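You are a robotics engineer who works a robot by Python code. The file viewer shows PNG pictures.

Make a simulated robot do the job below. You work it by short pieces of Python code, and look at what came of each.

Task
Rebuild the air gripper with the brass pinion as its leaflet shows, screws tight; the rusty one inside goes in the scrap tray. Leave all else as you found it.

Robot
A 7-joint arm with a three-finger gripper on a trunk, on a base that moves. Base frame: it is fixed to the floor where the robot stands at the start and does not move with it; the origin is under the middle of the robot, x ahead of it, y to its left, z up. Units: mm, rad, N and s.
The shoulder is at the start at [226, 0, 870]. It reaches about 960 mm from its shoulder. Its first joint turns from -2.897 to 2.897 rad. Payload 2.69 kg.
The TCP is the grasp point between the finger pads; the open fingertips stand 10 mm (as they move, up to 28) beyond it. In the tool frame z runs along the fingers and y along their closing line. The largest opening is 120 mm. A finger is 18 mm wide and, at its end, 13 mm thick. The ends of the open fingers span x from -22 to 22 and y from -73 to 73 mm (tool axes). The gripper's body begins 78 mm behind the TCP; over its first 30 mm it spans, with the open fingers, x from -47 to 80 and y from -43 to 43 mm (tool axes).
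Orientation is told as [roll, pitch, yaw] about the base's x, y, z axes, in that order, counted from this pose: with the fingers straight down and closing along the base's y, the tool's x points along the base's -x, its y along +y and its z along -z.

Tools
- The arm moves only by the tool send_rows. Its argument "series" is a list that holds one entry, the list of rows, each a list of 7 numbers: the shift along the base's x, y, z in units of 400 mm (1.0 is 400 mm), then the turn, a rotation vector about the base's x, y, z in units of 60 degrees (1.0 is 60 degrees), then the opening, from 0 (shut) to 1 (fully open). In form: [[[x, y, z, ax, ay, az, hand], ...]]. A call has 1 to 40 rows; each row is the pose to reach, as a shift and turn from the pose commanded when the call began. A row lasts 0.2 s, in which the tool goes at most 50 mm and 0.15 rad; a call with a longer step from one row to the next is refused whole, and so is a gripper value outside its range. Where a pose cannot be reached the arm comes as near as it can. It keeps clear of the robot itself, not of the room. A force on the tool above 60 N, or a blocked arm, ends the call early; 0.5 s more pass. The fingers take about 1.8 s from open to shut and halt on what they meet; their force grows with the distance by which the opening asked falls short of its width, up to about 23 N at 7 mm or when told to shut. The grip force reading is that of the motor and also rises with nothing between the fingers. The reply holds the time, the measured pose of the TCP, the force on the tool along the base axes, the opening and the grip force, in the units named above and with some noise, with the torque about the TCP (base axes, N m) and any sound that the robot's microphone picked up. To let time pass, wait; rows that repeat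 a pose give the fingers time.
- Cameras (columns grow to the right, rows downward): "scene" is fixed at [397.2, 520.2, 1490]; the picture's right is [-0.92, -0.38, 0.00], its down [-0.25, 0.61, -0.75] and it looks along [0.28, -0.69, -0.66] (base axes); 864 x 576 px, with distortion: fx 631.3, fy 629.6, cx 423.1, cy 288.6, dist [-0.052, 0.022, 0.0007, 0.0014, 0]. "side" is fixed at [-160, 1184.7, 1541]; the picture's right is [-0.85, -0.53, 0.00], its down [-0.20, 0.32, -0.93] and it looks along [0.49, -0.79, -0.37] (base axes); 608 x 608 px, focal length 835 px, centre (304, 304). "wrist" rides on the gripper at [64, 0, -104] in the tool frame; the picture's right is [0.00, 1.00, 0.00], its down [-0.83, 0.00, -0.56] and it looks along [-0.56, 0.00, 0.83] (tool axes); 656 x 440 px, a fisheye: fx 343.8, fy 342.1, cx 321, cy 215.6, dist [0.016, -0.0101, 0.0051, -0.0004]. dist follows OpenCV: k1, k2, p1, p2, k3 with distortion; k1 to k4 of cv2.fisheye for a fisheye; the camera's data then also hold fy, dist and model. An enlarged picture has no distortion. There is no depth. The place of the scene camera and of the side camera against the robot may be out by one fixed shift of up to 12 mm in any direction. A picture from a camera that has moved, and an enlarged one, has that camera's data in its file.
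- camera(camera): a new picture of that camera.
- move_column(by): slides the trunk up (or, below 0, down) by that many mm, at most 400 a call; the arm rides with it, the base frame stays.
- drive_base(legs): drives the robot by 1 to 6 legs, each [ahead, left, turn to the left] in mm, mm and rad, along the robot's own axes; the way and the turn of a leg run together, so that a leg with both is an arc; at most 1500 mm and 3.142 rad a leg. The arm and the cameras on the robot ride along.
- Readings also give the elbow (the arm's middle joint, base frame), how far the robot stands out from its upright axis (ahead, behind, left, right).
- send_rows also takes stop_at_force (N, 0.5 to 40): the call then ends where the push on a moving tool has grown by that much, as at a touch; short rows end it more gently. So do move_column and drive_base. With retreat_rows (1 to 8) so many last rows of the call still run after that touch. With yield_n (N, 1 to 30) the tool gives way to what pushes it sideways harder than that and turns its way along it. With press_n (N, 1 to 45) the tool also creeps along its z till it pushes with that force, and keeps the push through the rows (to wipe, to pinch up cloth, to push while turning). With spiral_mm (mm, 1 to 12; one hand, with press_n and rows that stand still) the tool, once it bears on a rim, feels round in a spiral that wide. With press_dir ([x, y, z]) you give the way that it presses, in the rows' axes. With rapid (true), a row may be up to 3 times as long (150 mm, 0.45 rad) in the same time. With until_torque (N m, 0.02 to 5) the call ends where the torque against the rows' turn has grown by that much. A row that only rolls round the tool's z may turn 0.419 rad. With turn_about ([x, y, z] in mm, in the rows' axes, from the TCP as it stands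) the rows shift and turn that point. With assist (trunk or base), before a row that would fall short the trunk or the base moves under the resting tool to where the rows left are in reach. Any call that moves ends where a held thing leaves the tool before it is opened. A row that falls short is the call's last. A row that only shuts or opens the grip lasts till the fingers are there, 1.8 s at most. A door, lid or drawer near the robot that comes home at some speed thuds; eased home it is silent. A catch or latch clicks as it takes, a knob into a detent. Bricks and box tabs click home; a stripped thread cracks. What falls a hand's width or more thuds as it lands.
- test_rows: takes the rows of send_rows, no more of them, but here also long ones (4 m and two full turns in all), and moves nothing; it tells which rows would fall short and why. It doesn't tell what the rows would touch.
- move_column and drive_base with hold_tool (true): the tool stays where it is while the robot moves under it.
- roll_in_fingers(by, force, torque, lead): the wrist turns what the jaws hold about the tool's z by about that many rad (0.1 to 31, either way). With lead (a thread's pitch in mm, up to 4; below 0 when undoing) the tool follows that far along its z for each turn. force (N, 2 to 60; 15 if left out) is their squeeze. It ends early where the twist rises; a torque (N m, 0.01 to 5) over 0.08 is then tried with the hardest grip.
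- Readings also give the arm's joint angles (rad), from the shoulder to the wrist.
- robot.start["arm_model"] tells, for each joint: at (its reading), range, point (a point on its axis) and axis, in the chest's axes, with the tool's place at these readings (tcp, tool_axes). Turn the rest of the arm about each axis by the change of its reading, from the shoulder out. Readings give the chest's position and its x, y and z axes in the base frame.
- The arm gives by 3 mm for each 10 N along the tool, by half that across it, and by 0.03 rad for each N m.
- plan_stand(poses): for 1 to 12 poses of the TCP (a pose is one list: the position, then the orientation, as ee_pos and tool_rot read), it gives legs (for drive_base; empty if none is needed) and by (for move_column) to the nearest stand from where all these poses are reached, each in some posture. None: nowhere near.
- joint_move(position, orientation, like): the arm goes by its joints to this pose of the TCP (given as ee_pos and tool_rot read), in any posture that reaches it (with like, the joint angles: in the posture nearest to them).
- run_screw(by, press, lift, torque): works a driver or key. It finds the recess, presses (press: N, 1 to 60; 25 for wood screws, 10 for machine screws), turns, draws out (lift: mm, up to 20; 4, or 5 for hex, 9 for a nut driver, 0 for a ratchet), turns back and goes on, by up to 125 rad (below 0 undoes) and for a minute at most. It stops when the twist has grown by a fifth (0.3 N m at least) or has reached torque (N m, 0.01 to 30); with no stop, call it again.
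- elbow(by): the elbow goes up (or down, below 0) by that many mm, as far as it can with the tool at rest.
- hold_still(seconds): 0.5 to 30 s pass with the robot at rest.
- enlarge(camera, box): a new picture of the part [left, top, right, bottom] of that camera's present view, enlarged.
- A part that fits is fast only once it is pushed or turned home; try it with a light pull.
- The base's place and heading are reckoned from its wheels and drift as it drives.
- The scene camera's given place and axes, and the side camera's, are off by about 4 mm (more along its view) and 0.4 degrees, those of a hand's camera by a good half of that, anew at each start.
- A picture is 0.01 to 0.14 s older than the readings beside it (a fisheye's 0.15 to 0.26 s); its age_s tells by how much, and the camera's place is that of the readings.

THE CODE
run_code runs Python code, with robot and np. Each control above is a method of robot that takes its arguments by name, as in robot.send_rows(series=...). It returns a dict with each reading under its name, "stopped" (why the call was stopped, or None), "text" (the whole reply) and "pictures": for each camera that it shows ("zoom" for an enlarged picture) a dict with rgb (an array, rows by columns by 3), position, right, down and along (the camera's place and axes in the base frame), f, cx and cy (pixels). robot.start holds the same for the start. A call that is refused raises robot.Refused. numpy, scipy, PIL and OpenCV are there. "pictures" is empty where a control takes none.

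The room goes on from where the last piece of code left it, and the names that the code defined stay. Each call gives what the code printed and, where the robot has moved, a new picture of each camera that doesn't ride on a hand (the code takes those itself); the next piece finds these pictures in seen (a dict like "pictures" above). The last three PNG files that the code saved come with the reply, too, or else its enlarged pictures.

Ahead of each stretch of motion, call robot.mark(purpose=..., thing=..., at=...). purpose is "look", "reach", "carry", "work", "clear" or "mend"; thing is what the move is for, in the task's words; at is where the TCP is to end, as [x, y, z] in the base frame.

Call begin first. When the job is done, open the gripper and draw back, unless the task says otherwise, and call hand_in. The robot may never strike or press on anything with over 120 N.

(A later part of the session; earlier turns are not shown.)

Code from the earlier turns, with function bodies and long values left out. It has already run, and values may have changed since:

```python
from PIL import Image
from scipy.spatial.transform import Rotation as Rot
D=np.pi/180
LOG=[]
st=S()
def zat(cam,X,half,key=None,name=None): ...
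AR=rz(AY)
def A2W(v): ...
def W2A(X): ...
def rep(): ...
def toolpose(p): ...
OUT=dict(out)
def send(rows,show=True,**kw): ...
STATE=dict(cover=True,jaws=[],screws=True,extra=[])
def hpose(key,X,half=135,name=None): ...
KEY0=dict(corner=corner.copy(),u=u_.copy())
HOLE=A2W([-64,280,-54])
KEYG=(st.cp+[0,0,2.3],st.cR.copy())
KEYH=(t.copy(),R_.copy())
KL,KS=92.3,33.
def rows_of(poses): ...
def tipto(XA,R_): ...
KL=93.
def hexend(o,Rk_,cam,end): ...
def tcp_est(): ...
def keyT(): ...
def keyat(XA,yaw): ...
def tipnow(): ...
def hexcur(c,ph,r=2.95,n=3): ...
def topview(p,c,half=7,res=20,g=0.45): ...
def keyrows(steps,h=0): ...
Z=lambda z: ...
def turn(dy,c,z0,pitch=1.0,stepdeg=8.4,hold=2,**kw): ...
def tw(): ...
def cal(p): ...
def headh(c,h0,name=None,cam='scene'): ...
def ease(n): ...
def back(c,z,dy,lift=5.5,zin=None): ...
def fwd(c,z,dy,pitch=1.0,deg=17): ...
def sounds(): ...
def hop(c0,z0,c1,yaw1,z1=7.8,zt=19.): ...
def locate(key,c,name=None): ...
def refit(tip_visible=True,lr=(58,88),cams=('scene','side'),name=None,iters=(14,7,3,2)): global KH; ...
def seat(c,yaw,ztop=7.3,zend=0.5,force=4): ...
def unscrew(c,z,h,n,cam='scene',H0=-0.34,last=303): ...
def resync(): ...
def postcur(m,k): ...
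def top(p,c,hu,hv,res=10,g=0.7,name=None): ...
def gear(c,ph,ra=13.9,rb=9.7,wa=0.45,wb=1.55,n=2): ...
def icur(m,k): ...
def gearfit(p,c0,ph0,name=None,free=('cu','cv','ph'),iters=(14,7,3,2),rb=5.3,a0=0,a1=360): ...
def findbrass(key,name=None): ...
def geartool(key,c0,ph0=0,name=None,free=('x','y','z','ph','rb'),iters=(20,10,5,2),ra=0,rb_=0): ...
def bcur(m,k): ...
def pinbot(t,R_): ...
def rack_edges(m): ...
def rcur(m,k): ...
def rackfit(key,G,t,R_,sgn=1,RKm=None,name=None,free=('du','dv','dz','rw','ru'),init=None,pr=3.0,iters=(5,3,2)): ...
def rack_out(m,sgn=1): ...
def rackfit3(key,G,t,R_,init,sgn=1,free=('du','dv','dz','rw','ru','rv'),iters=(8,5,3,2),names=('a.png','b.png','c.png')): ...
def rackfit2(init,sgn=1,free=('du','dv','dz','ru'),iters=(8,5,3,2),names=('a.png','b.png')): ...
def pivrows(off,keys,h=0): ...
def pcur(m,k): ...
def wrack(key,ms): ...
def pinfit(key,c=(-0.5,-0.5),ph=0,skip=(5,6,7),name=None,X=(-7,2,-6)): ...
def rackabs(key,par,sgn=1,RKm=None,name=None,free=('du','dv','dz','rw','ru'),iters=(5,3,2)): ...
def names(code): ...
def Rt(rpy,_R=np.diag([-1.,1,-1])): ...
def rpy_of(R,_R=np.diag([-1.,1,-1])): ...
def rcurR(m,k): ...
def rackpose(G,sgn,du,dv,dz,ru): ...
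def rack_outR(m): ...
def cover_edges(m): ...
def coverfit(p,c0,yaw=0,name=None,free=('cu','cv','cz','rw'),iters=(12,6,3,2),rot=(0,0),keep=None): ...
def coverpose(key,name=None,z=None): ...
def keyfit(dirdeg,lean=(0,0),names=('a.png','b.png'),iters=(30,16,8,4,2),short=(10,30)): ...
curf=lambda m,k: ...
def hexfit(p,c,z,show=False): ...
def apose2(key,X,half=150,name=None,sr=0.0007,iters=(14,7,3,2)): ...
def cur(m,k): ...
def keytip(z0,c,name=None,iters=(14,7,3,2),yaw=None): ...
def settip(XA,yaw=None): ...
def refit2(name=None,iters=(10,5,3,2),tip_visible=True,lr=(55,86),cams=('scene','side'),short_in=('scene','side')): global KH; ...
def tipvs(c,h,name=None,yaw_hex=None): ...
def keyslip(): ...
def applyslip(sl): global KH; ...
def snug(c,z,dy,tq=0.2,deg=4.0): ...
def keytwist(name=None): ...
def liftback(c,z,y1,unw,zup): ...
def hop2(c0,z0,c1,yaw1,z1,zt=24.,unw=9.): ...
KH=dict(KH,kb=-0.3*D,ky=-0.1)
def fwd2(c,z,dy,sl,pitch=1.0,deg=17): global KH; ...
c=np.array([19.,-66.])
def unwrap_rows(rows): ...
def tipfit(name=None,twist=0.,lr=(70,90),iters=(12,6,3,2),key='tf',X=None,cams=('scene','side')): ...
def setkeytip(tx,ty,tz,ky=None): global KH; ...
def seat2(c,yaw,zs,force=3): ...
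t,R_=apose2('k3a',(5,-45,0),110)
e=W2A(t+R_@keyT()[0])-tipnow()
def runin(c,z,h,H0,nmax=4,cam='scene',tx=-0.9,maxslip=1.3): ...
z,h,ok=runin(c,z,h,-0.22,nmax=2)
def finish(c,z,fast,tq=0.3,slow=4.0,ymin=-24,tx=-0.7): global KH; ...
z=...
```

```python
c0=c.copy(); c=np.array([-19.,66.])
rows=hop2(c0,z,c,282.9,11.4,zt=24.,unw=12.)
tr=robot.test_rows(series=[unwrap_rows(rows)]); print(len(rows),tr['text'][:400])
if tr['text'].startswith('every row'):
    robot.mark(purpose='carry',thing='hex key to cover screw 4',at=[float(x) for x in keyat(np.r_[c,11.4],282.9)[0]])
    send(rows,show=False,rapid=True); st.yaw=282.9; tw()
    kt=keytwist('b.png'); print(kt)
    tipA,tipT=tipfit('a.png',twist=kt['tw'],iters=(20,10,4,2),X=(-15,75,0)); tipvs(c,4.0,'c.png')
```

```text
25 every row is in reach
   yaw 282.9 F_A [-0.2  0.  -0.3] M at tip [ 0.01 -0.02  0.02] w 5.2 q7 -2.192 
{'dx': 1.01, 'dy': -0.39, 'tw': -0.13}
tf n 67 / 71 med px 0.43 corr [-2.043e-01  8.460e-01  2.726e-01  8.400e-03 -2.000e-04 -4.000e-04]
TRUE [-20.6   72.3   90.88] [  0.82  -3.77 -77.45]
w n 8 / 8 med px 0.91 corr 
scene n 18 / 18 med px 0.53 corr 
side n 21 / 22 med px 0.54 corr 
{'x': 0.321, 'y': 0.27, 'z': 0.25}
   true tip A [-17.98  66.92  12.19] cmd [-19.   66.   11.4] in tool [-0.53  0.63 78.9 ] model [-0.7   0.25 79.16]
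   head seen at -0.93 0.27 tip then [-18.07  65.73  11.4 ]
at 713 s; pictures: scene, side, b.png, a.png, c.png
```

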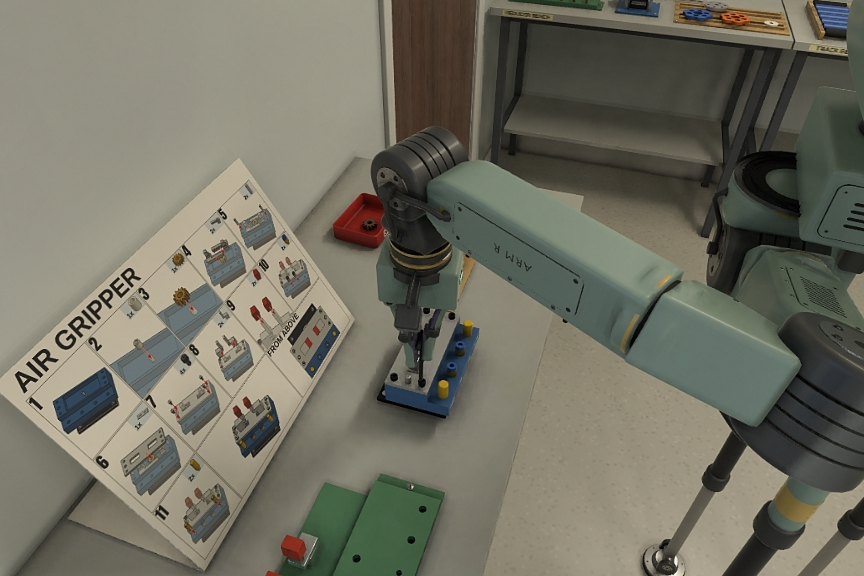

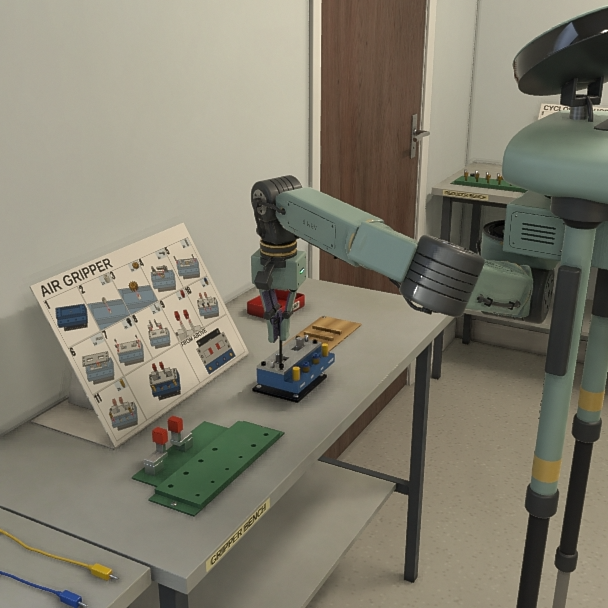

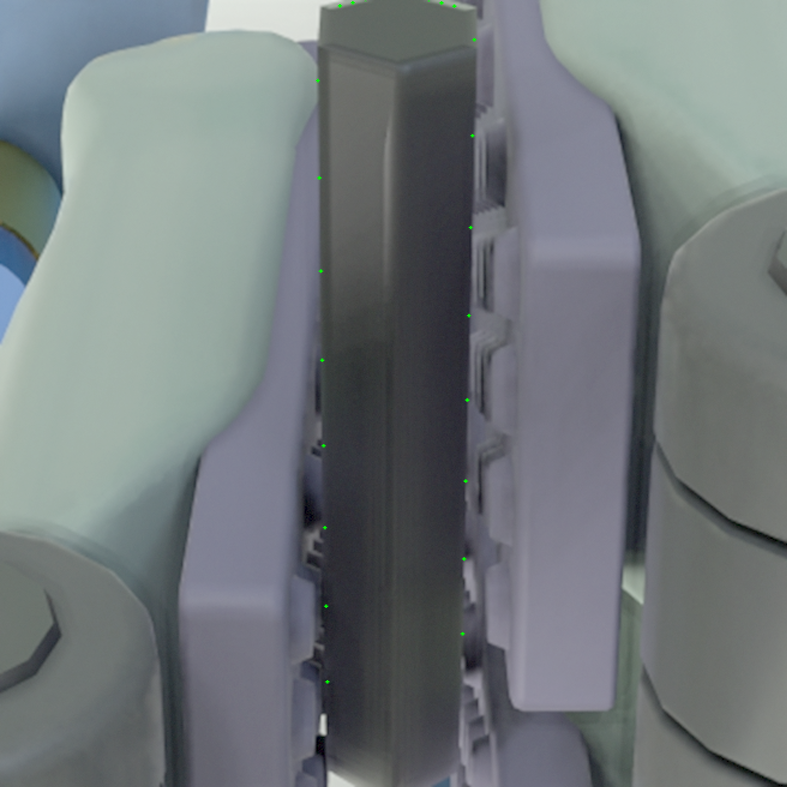

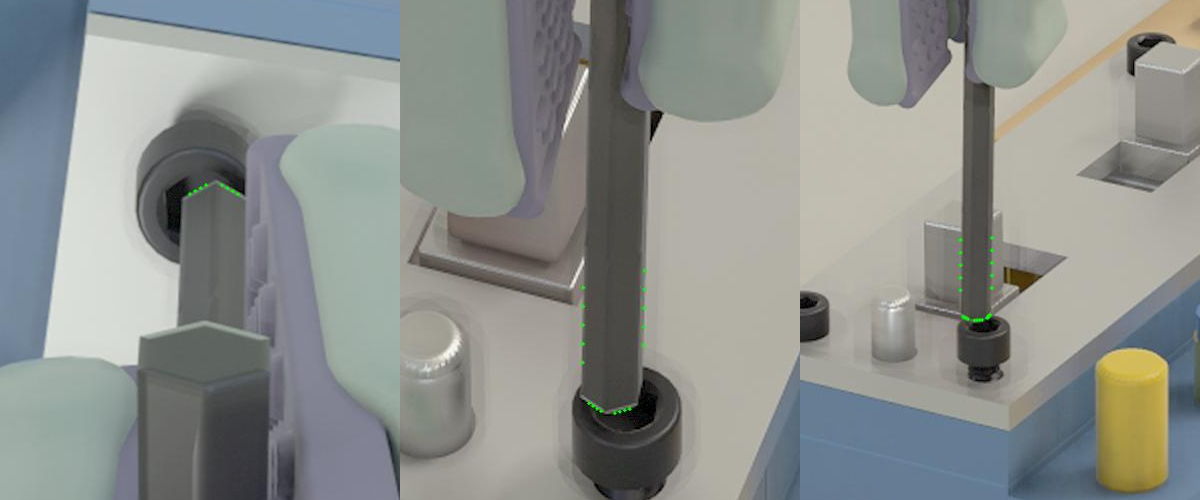

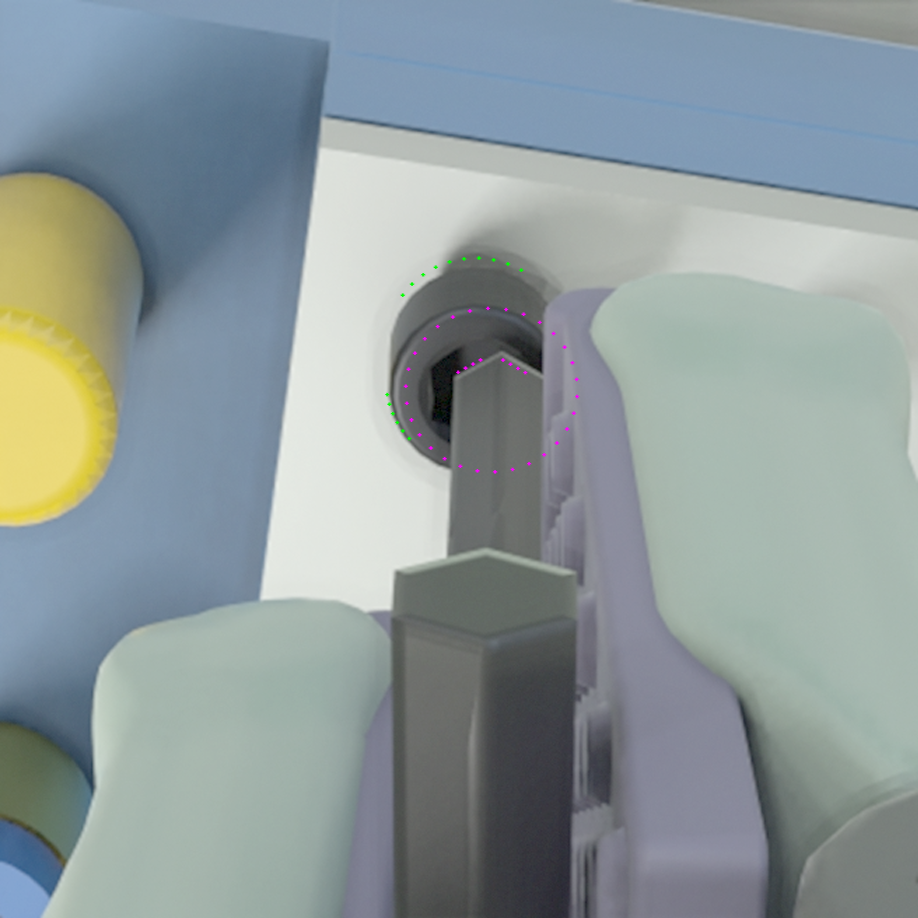

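```python
KH=dict(KH,kx=KH['kx']+0.9,ka=KH['ka']-0.008,ky=-0.06); setkeytip(-0.5,0.5,79.05)
t,R_=toolpose(OUT['tf']); Rb=Rot.from_rotvec(0.7*Rot.from_matrix(R_@st.cR.T).as_rotvec()).as_matrix()@st.cR
st.cR=Rb; st.cp=A2W([-18.0,66.8,12.1])-Rb@keyT()[0]; print(tipnow())
robot.mark(purpose='work',thing='cover screw 4',at=[float(x) for x in keyat(np.r_[c,5.5],282.9)[0]])
seat2(c,282.9,[11.4,10.8,10.2,9.5,8.8,8.1,7.3,6.5,5.9,5.5,5.5])
print(tipnow().round(2)); zat('scene',A2W([-19,66,9]),16,name='a.png'); tipvs(c,4.0,'b.png')
```

```text
key {'kx': -6.04, 'ky': -0.06, 'kz': -13.78, 'ka': 3.41, 'kb': -0.35} [-0.5   0.5  79.05]
[-18.   66.8  12.1]
   yaw 282.9 F_A [-0.7  1.   2.5] M at tip [-0.06 -0.06 -0.04] w 5.2 q7 -2.204 
[-19.   66.    5.5]
   head seen at 0.23 0.45 tip then [-19.23  65.55   5.5 ]
at 716 s; pictures: scene, side, a.png, b.png
```

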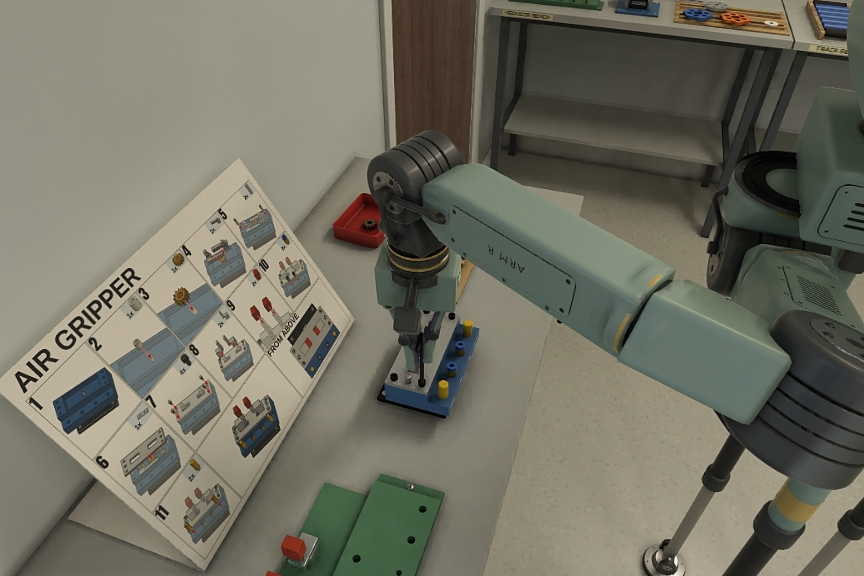

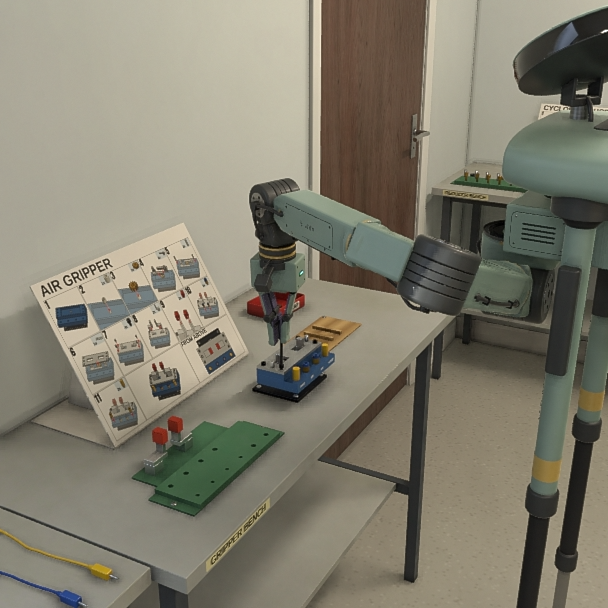

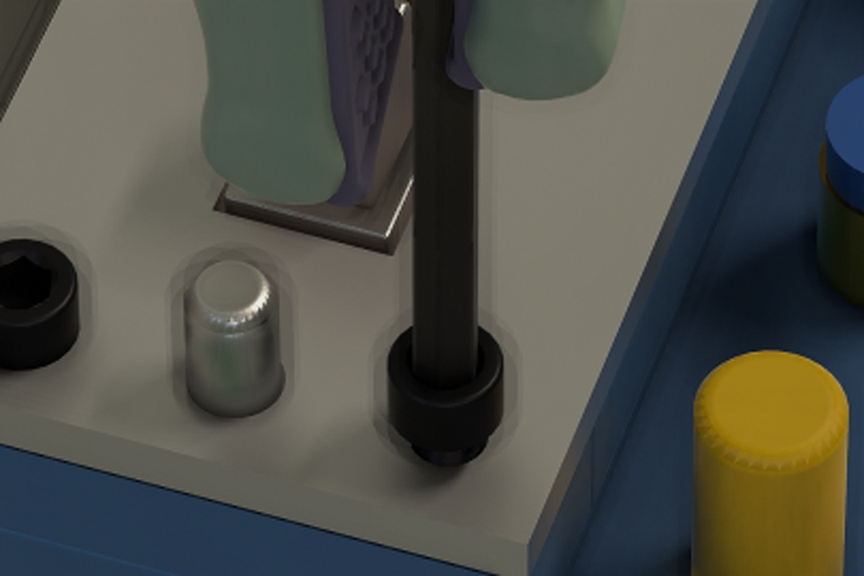

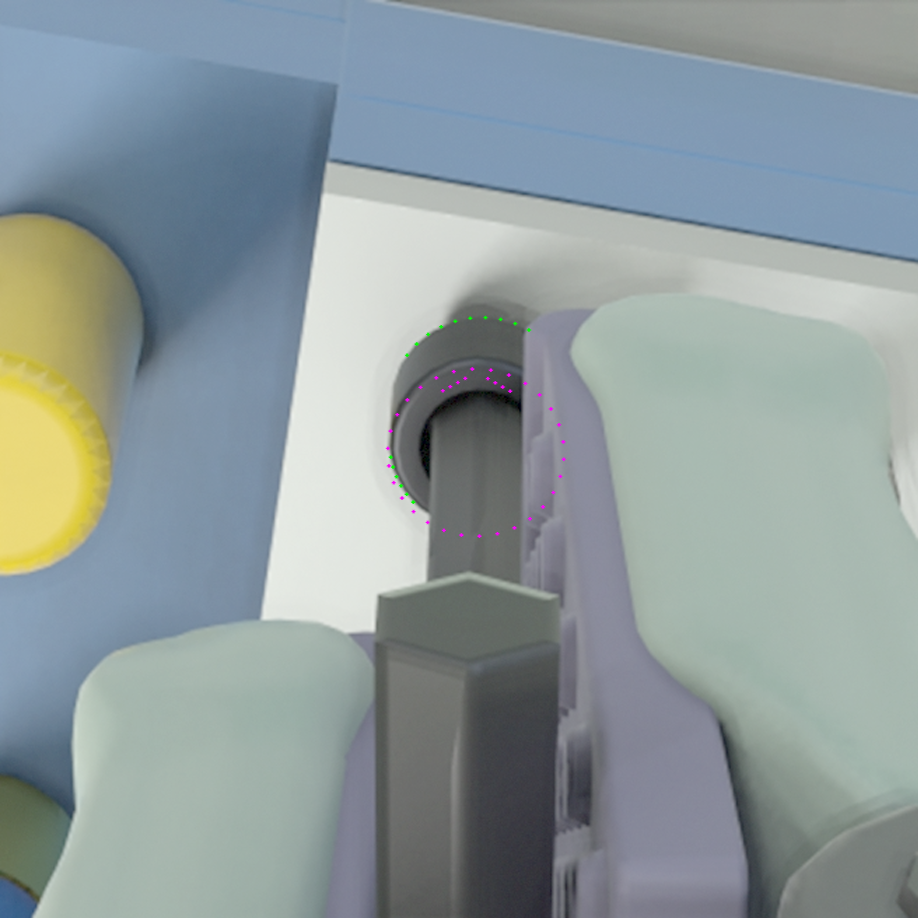

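```python
st.cp=st.cp+AR@np.array([0,-0.2,0])
h,du=headh(c,3.65); print(h,du)
z=fwd2(c,6.0,-(282.9+9),-0.5); hn,du=headh(c,h-0.8,'a.png'); sl=keyslip(); print('head',hn+0.34,du,'sank',h-hn,'slip',sl,sounds(),'z',z, st.r['text'].split('joints allow')[1][:50]); ok=h-hn>0.6 and abs(sl)<1.2; h=hn
if ok: z,h,ok=runin(c,z,h,-0.34,nmax=3,tx=0.1); print(z,h,ok)
```

```text
3.65 -0.05
   yaw -9.0 F_A [-0.2 -0.1 -0.2] M at tip [-0.03  0.02  0.01] w 5.2 q7 2.777 
head 3.15 -0.06 sank 0.8399999999999999 slip 0.36 [] z 5.189166666666667  a turn about the tool's z of: [0.175, -2.094]
tru
   yaw 294.0 F_A [-0.2  0.3  0.8] M at tip [-0.02  0.04 -0.01] w 5.2 q7 -2.402 
   yaw -9.0 F_A [ 0.3 -0.4  0.1] M at tip [-0.02 -0.02  0.03] w 5.2 q7 2.78 
stroke 0 head 2.35 du -0.06 slip 0.78 []
   yaw 294.0 F_A [-0.2  0.2  1. ] M at tip [-0.04  0.02 -0.03] w 5.2 q7 -2.396 
   yaw -9.0 F_A [-0.2 -0.6 -0.3] M at tip [-0.02 -0.08 -0.04] w 5.2 q7 2.775 
stroke 1 head 1.52 du -0.06 slip 0.27 []
   yaw 294.0 F_A [-0.2 -0.5  0.5] M at tip [0.02 0.01 0.01] w 5.2 q7 -2.407 
   yaw -9.0 F_A [-0.5  0.2  0.2] M at tip [ 0.02 -0.06  0.02] w 5.2 q7 2.782 
stroke 2 head 0.66 du -0.05 slip 0.8 []
2.6641666666666666 0.32 True
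at 748 s; pictures: scene, side, a.png
```

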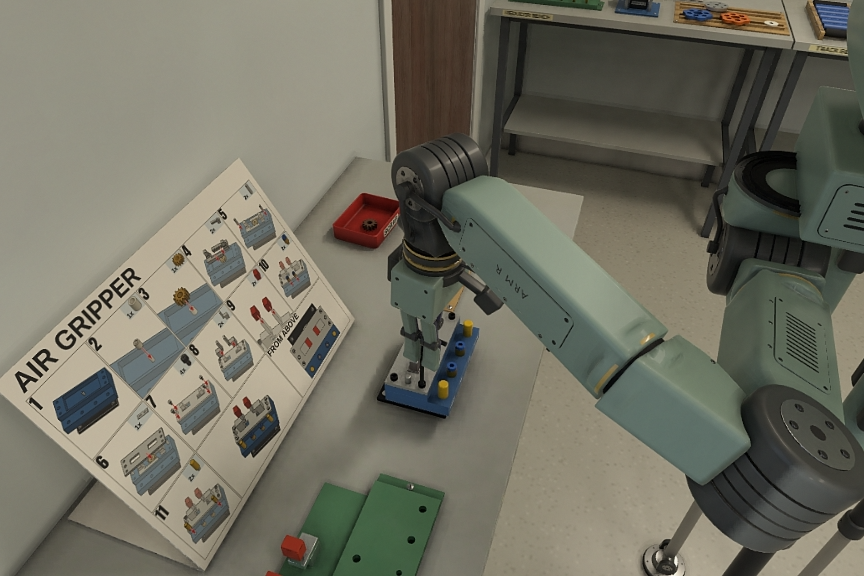

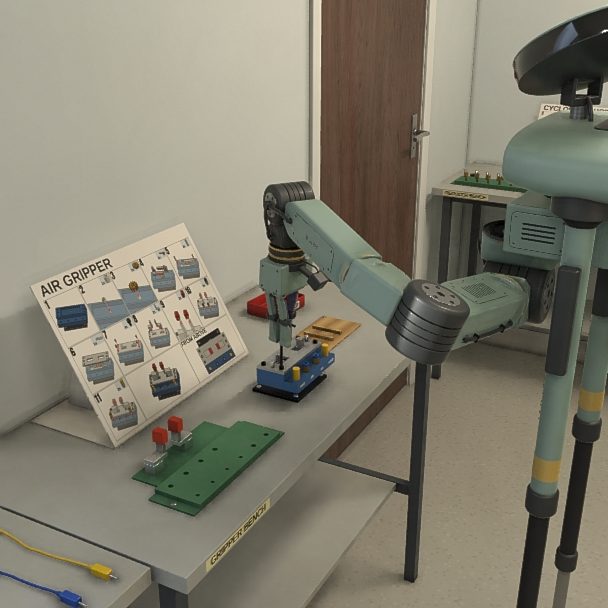

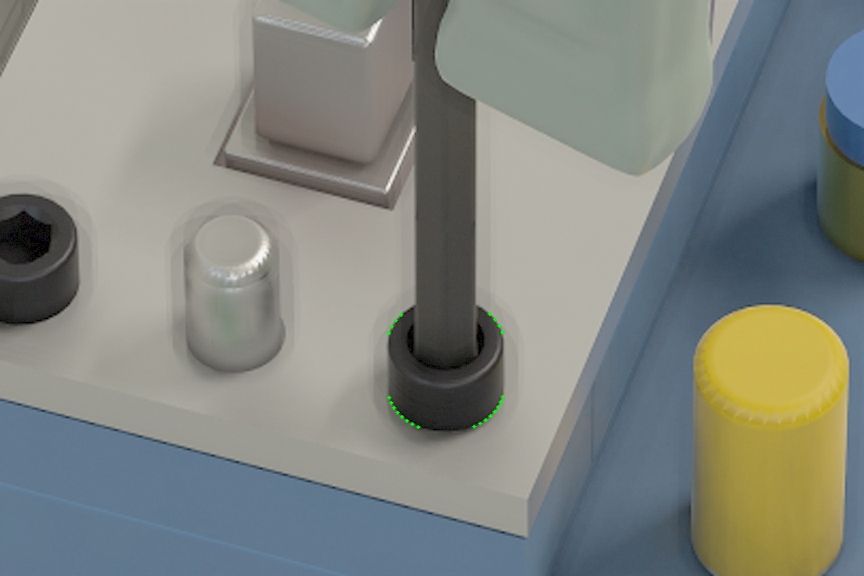

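```python
applyslip(0.8*keyslip()); back(c,z,303,lift=5.3)
if np.linalg.norm(st.r['mean force'])<3.5:
    z=finish(c,z-0.2,225,ymin=-17.5,tx=0.3); print(headh(c,-0.3,'b.png')); zat('wrist',st.cp+st.cR@np.array([15,0,-14]),45,name='a.png')
```

```text
yaw 294.0 F_A [ 0.6 -1.5 -0.2] M at tip [ 0.02  0.02 -0.01] w 5.2 q7 -2.396 
steps [10. 20. 22. 22. 22. 22. 22. 22. 22. 20. 13.  7.] to 309
   yaw -1.0 F_A [ 1.  -0.4  1.5] M at tip [0.09 0.14 0.13] w 5.5 q7 2.637 stopped in row 31: the torque grew by the amount asked; the commanded pose is now the measured one
   turned 295 ['stopped in row 31: the torque grew by the amount asked; the commanded pose is now the measured one']
(np.float64(-0.34), np.float64(-0.05))
at 761 s; pictures: scene, side, b.png, a.png
```

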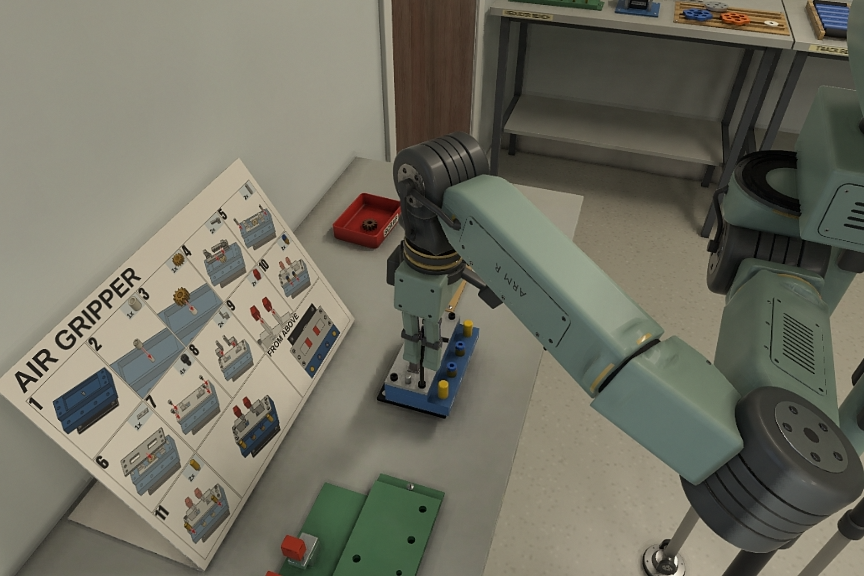

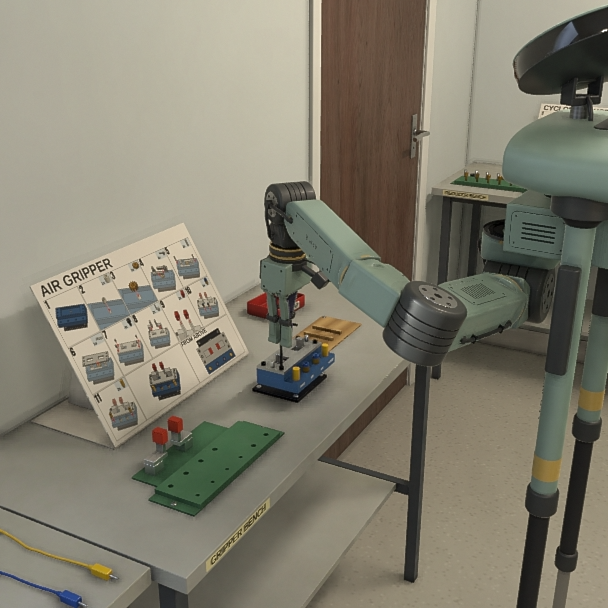

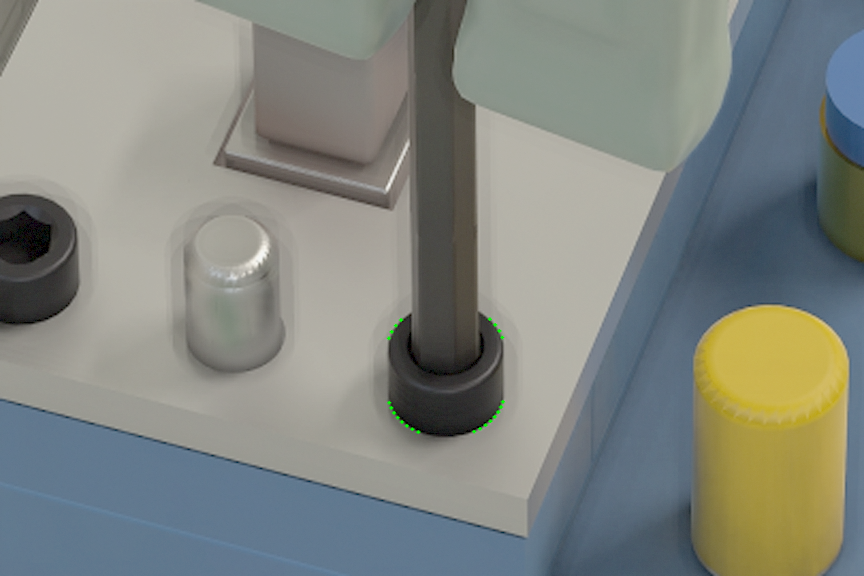

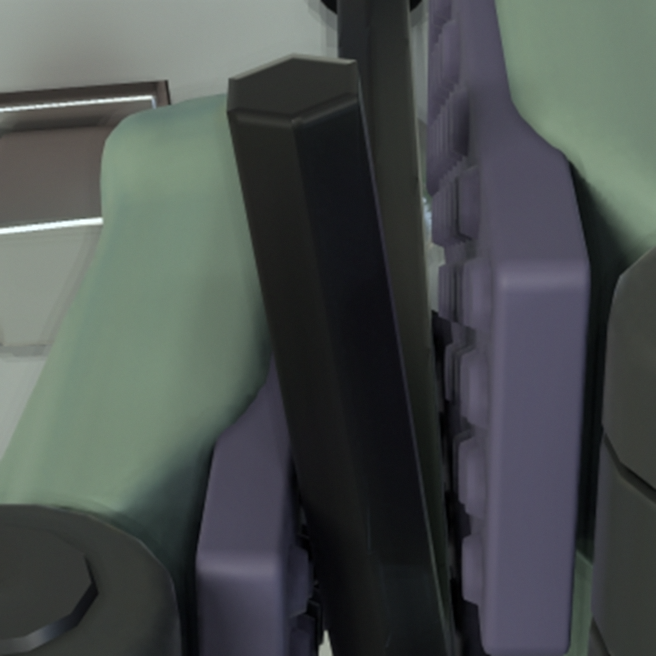

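```python
for i in list(range(26,53))+[115,116,117,194,195,209,212]:
    l=LOG[i]; print(i,l['time_s'],l['ee_pos'],(np.array(l['tool_rot'])/D).round(1),l['gripper_width'],l.get('joint angles'))
print(HOLE,KEY0,KEYG,KEYH,KL,KS)
```

```text
26 45.3 [644.8, 267.0, 836.8] [-0.1  0.2 93.3] 38.5 [-1.541, 1.655, 1.534, 1.403, 1.492, 1.62, 1.642]
27 49.6 [860.6, -183.1, 895.7] [  0.2  -0.2 114. ] 39.9 [-0.623, 1.838, 1.632, 1.257, 1.297, 1.599, 0.52]
28 51.1 [872.9, -201.5, 836.4] [ -0.2  -0.2 115.2] 16.8 [-0.565, 1.759, 1.693, 1.229, 1.356, 1.52, 0.482]
29 53.9 [874.1, -202.6, 828.3] [-1.000e-01 -1.000e-01  1.155e+02] 14.8 [-0.562, 1.747, 1.702, 1.227, 1.365, 1.508, 0.478]
30 55.0 [874.2, -201.9, 830.8] [-2.000e-01 -1.000e-01  1.155e+02] 0.0 [-0.562, 1.751, 1.7, 1.225, 1.363, 1.511, 0.478]
31 56.3 [874.0, -201.6, 832.4] [ 1.000e-01 -1.000e-01  1.154e+02] 12.7 [-0.562, 1.751, 1.698, 1.22, 1.358, 1.517, 0.483]
32 58.0 [874.2, -201.8, 832.4] [ 1.000e-01 -1.000e-01  1.154e+02] 12.1 [-0.56, 1.751, 1.698, 1.216, 1.358, 1.518, 0.485]
33 59.8 [879.1, -197.9, 831.4] [  0.2  -0.2 115.3] 15.5 [-0.546, 1.744, 1.7, 1.178, 1.358, 1.522, 0.51]
34 62.2 [880.9, -198.2, 827.2] [  0.2  -0.2 115.3] 15.5 [-0.546, 1.74, 1.703, 1.18, 1.361, 1.518, 0.508]
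35 63.0 [880.8, -198.2, 827.1] [ 0.000e+00 -1.000e-01  1.154e+02] 15.5 [-0.548, 1.74, 1.703, 1.183, 1.363, 1.515, 0.506]
36 64.4 [880.1, -198.3, 826.8] [ 0.000e+00 -1.000e-01  1.154e+02] 6.4 [-0.55, 1.74, 1.703, 1.187, 1.365, 1.511, 0.504]
37 66.3 [855.8, -198.3, 895.8] [ 0.000e+00 -1.000e-01  1.154e+02] 6.4 [-0.609, 1.84, 1.632, 1.278, 1.297, 1.592, 0.461]
38 71.2 [524.2, 264.2, 895.8] [ 110.8   89.7 -114.2] 6.4 [-1.901, 0.951, 0.958, 1.25, 0.761, 1.74, 1.299]
39 72.8 [523.9, 268.8, 884.5] [ 104.2   89.7 -120.8] 6.4 [-1.894, 0.946, 0.962, 1.218, 0.771, 1.756, 1.326]
40 73.7 [523.2, 267.0, 883.5] [ 104.4   89.7 -120.6] 6.4 [-1.895, 0.941, 0.963, 1.229, 0.773, 1.751, 1.323]
41 76.3 [523.1, 265.9, 876.1] [ 115.9   89.7 -109.1] 6.4 [-1.897, 0.93, 0.965, 1.218, 0.782, 1.758, 1.339]
42 78.2 [523.1, 265.9, 876.0] [ 116.9   89.7 -108.1] 31.0 [-1.897, 0.93, 0.965, 1.218, 0.782, 1.758, 1.339]
43 79.4 [523.1, 265.9, 876.0] [ 117.2   89.7 -107.7] 37.9 [-1.897, 0.93, 0.965, 1.218, 0.782, 1.758, 1.339]
44 81.4 [523.1, 265.9, 876.0] [ 117.1   89.7 -107.7] 37.9 [-1.897, 0.93, 0.965, 1.218, 0.782, 1.758, 1.339]
45 83.4 [523.1, 265.9, 876.0] [ 117.1   89.7 -107.7] 37.9 [-1.897, 0.93, 0.965, 1.218, 0.782, 1.758, 1.339]
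46 85.4 [523.1, 265.9, 876.0] [ 117.1   89.7 -107.7] 37.9 [-1.897, 0.93, 0.965, 1.218, 0.782, 1.758, 1.339]
47 91.0 [565.3, 269.0, 932.7] [  -1.3  -10.9 -136. ] 26.1 [-1.628, 1.843, 1.525, 1.358, 1.234, 1.848, -0.534]
48 93.1 [559.4, 263.0, 889.8] [  -1.3  -10.5 -135.4] 16.0 [-1.665, 1.791, 1.56, 1.445, 1.272, 1.775, -0.574]
49 94.4 [557.8, 262.6, 881.9] [  -1.3  -10.5 -135.5] 13.2 [-1.674, 1.78, 1.567, 1.461, 1.279, 1.763, -0.579]
50 95.6 [557.7, 262.7, 881.7] [  -1.3  -10.5 -135.4] 5.2 [-1.674, 1.78, 1.567, 1.461, 1.279, 1.763, -0.579]
51 101.1 [602.6, 34.4, 958.3] [-0.3  0.1 93.7] 5.2 [-1.587, 1.834, 1.255, 2.007, 1.199, 1.73, 1.009]
52 102.4 [600.1, 31.4, 956.5] [ 0.1  0.1 93.7] 5.2 [-1.585, 1.833, 1.258, 2.012, 1.196, 1.731, 1.004]
115 374.5 [541.2, 256.7, 881.3] [ -0.3  -3.  -86.7] 5.2 [-1.822, 1.735, 1.484, 1.656, 1.349, 1.655, -1.482]
116 375.9 [540.6, 265.7, 880.3] [ -0.5 -11.1 -86.6] 5.2 [-1.787, 1.698, 1.48, 1.506, 1.26, 1.717, -1.384]
117 377.6 [540.5, 266.1, 880.4] [ -0.5 -11.5 -86.3] 25.2 [-1.789, 1.696, 1.478, 1.504, 1.257, 1.717, -1.388]
194 531.2 [540.2, 261.9, 883.4] [  0.1  -7.3 -88. ] 14.4 [-1.81, 1.707, 1.475, 1.578, 1.306, 1.682, -1.403]
195 532.4 [540.1, 261.9, 883.3] [  0.1  -7.3 -88. ] 4.9 [-1.81, 1.707, 1.477, 1.578, 1.306, 1.682, -1.403]
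209 589.4 [633.9, 42.5, 947.4] [ -0.3  -2.5 -11.5] 4.9 [-1.517, 1.73, 1.264, 1.948, 1.311, 1.751, 2.857]
212 598.1 [638.7, 34.5, 947.0] [ 0.2 -2.4 94.9] 5.3 [-1.487, 1.862, 1.354, 1.934, 1.255, 1.684, 0.99]
[541.29494391 247.74889071 812.2       ] {'corner': array([ 884.83726651, -222.47064996,  802.7       ]), 'u': array([-0.4311566 ,  0.90227711,  0.        ])} (array([ 881.0626459 , -198.39429356,  826.49694985]), array([[ 0.42702626, -0.90422596, -0.00489802],
       [-0.90423425, -0.42703562,  0.00100458],
       [-0.003     ,  0.00399997, -0.9999875 ]])) (array([524.49567263, 263.91286192, 873.76150628]), array([[-1.69650254e-04, -7.05225963e-01,  7.08986439e-01],
       [ 5.46282161e-03, -7.08916471e-01, -7.05211483e-01],
       [ 9.99899440e-01,  3.86179459e-03,  4.04564794e-03]])) 93.0 33.0
at 761 s; pictures: none, as the robot has not moved
```

```python
HA=W2A(HOLE); y0=st.yaw; ya=y0+12; c0=c.copy()
steps=[(np.r_[c0,z],y0+7),(np.r_[c0,z+0.7],ya),(np.r_[c0,z+4],ya),(np.r_[c0,z+10],ya),(np.r_[c0+[0,2],21],ya+2)]
n=15
for s_ in ease(n):
    f=np.clip(s_/0.92,0,1); xy=c0+[0,2]+(HA[:2]-c0-[0,2])*f
    g=np.clip((s_-0.3)/0.7,0,1); zz=24+(-42-24)*(g*g*(3-2*g))
    steps.append((np.r_[xy,zz],ya+2+(225-ya-2)*min(1,s_/0.95)))
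steps+=[(np.r_[HA[:2],zz],225) for zz in (-46,-49,-50.5,-50.5,-50.5,-50.5)]
rows=keyrows(steps)
for s_ in steps: print(s_[0].round(1),round(s_[1]))
print(len(rows),robot.test_rows(series=[unwrap_rows(rows)])['text'])
```

```text
[-19.   66.    1.6] 6
[-19.   66.    2.3] 11
[-19.   66.    5.6] 11
[-19.   66.   11.6] 11
[-19.  68.  21.] 13
[-20.9  77.   24. ] 22
[-24.4  93.3  24. ] 37
[-27.8 109.7  24. ] 53
[-31.3 126.   24. ] 69
[-34.8 142.4  23.8] 85
[-38.3 158.7  20.8] 101
[-41.7 175.   14.8] 117
[-45.2 191.4   6.6] 132
[-48.7 207.7  -2.9] 148
[-52.1 224.1 -12.9] 164
[-55.6 240.4 -22.5] 180
[-59.1 256.8 -31.1] 196
[-62.5 273.1 -37.6] 212
[-64.  280.  -41.4] 225
[-64. 280. -42.] 225
[-64. 280. -46.] 225
[-64. 280. -49.] 225
[-64.  280.  -50.5] 225
[-64.  280.  -50.5] 225
[-64.  280.  -50.5] 225
[-64.  280.  -50.5] 225
26 every row is in reach
at 761 s; pictures: scene, side
```

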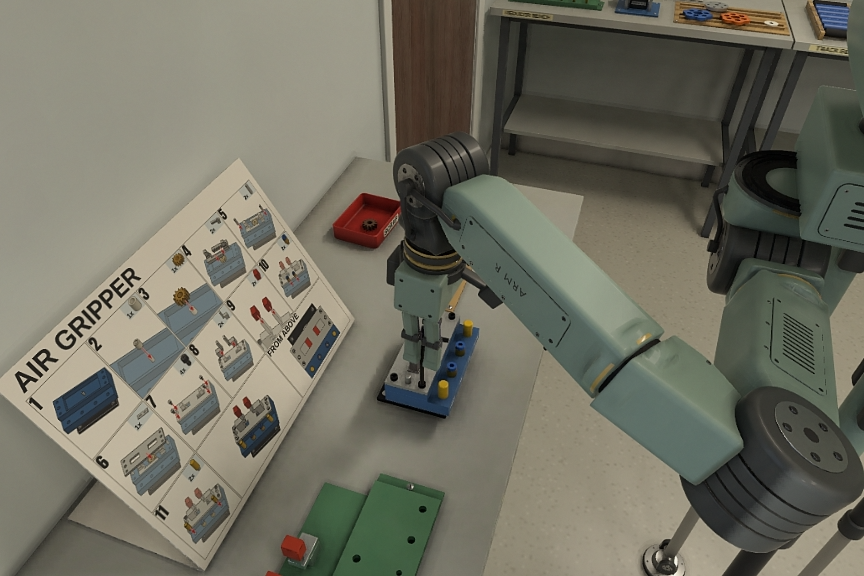

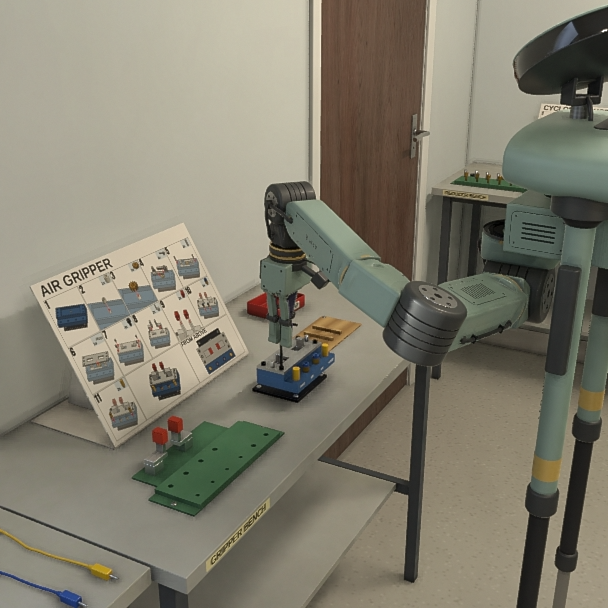

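```python
robot.mark(purpose='carry',thing='hex key to the holder',at=[float(x) for x in keyat(np.r_[HA[:2],-50.5],225)[0]])
send(rows,show=False,rapid=True); st.yaw=225; tw()
STATE['screws']=6.0
kt=keytwist('b.png'); print(kt)
_ap=apose2
def tipfit_h(name,twist,X):
    global apose2
    apose2=lambda key,X_,half: hpose(key,X_,135,'c.png')
    try: return tipfit(name,twist=twist,iters=(20,10,4,2),X=X)
    finally: apose2=_ap
tipA,tipT=tipfit_h('a.png',kt['tw'],(-40,300,-54))
```

```text
yaw 225 F_A [-0.2 -0.1 -0.6] M at tip [-0.   -0.02  0.  ] w 5.1 q7 -0.604 
{'dx': -0.9, 'dy': -0.08, 'tw': 0.09}
tf n 55 / 119 med px 0.08 corr [ 4.802e-01  8.927e-01  6.781e-01 -3.000e-04  2.000e-04  5.000e-04]
TRUE [-59.34 284.45  28.99] [   0.24   -3.64 -135.42]
w n 3 / 8 med px 0.57 corr 
scene n 15 / 18 med px 0.52 corr 
side n 22 / 22 med px 0.69 corr 
{'x': -1.026, 'y': 0.124, 'z': 0.257}
   true tip A [-63.37 280.92 -49.57] cmd [-64.  280.  -50.5] in tool [-0.36 -0.31 78.74] model [ 0.3   0.5  78.96]
at 766 s; pictures: scene, side, b.png, c.png, a.png
```

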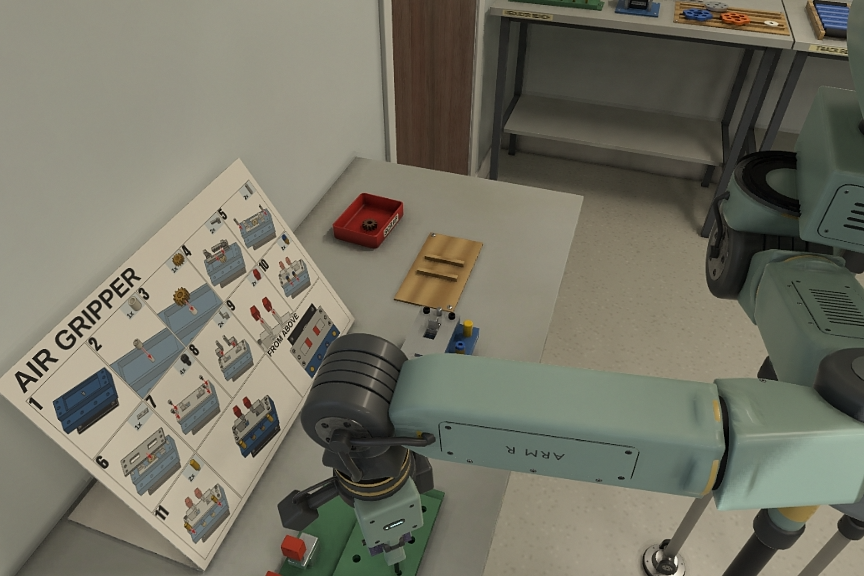

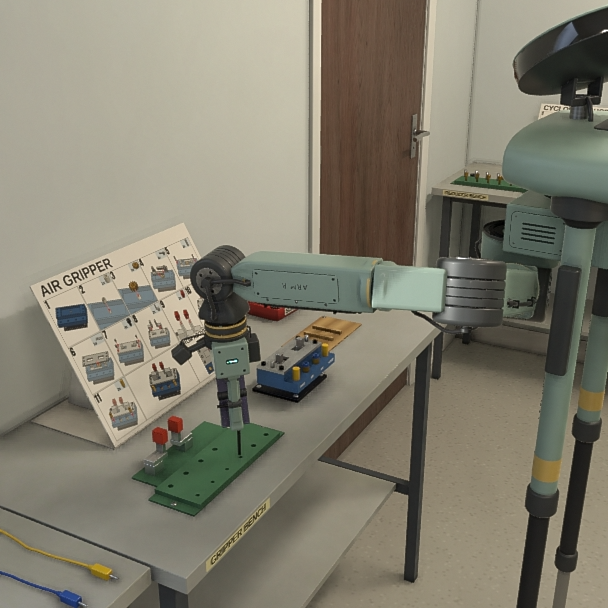

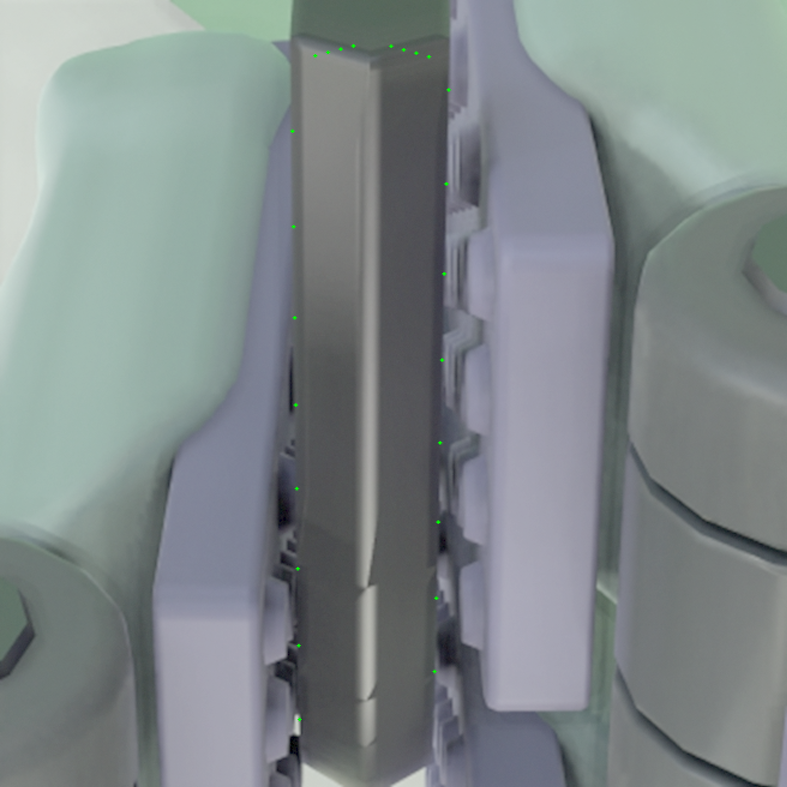

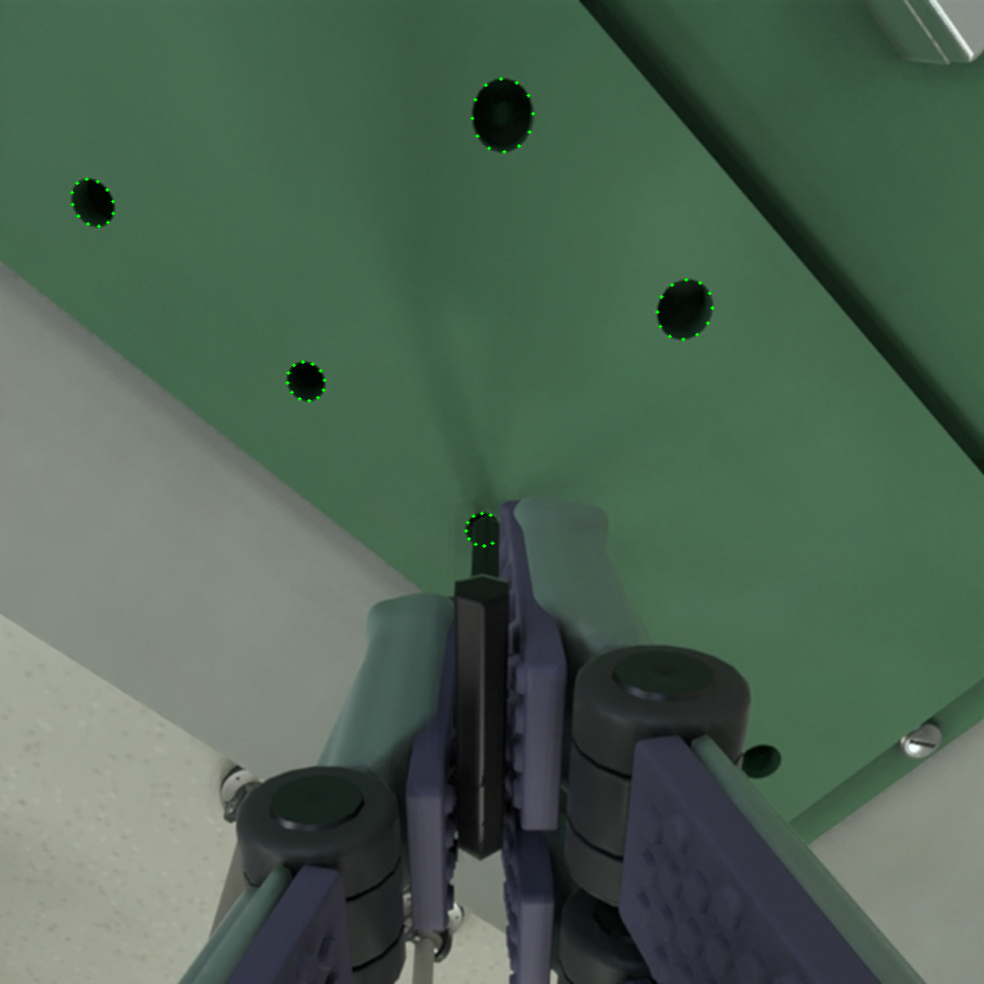

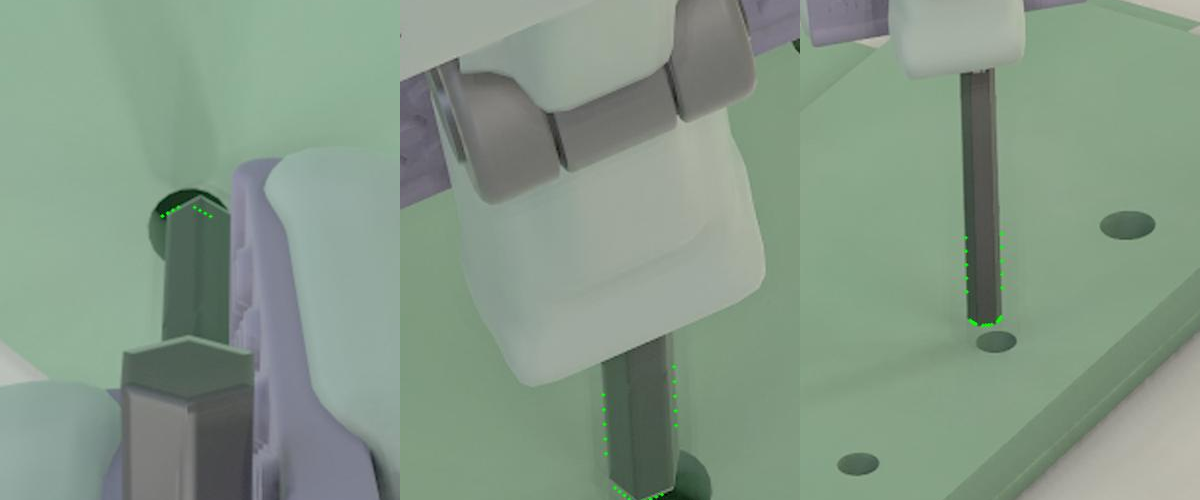

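```python
t,R_=toolpose(OUT['tf']); Rb=Rot.from_rotvec(0.7*Rot.from_matrix(R_@st.cR.T).as_rotvec()).as_matrix()@st.cR
st.cR=Rb; st.cp=A2W([-62.35,280.5,-49.7])-Rb@keyT()[0]
seat2(HA,225,[-50.8,-51.8,-52.8,-53.6,-54.4,-55.2,-56.2,-57.4,-58.6,-59.8,-60.8,-61.4,-61.8,-61.8],force=3)
print(tipnow().round(2)); rep()
zat('side',HOLE+[0,0,8],25,name='a.png'); p=zat('wrist',HOLE,22); Image.fromarray((255*(np.asarray(p['rgb'])/255.)**0.5).astype(np.uint8)).save('b.png')
```

```text
yaw 225 F_A [ 0.5 -0.4 -0.7] M at tip [ 0.01  0.03 -0.01] w 5.1 q7 -0.616 
[-64.  280.  -61.8]
t 768.8 cmdA [-59.9 283.7  17. ] eeA [-59.3 285.4  16.7] camA [-59.9 285.4  15.4] rpy [ 1.100e-01 -4.130e+00 -1.347e+02] cmd [  -0.35   -4.22 -134.99] 
  FA [ 0.5 -0.4 -0.7] MA [-0.02 -0.01 -0.01] w 5.1 g 21.2 stop None | []
at 769 s; pictures: scene, side, a.png, b.png
```

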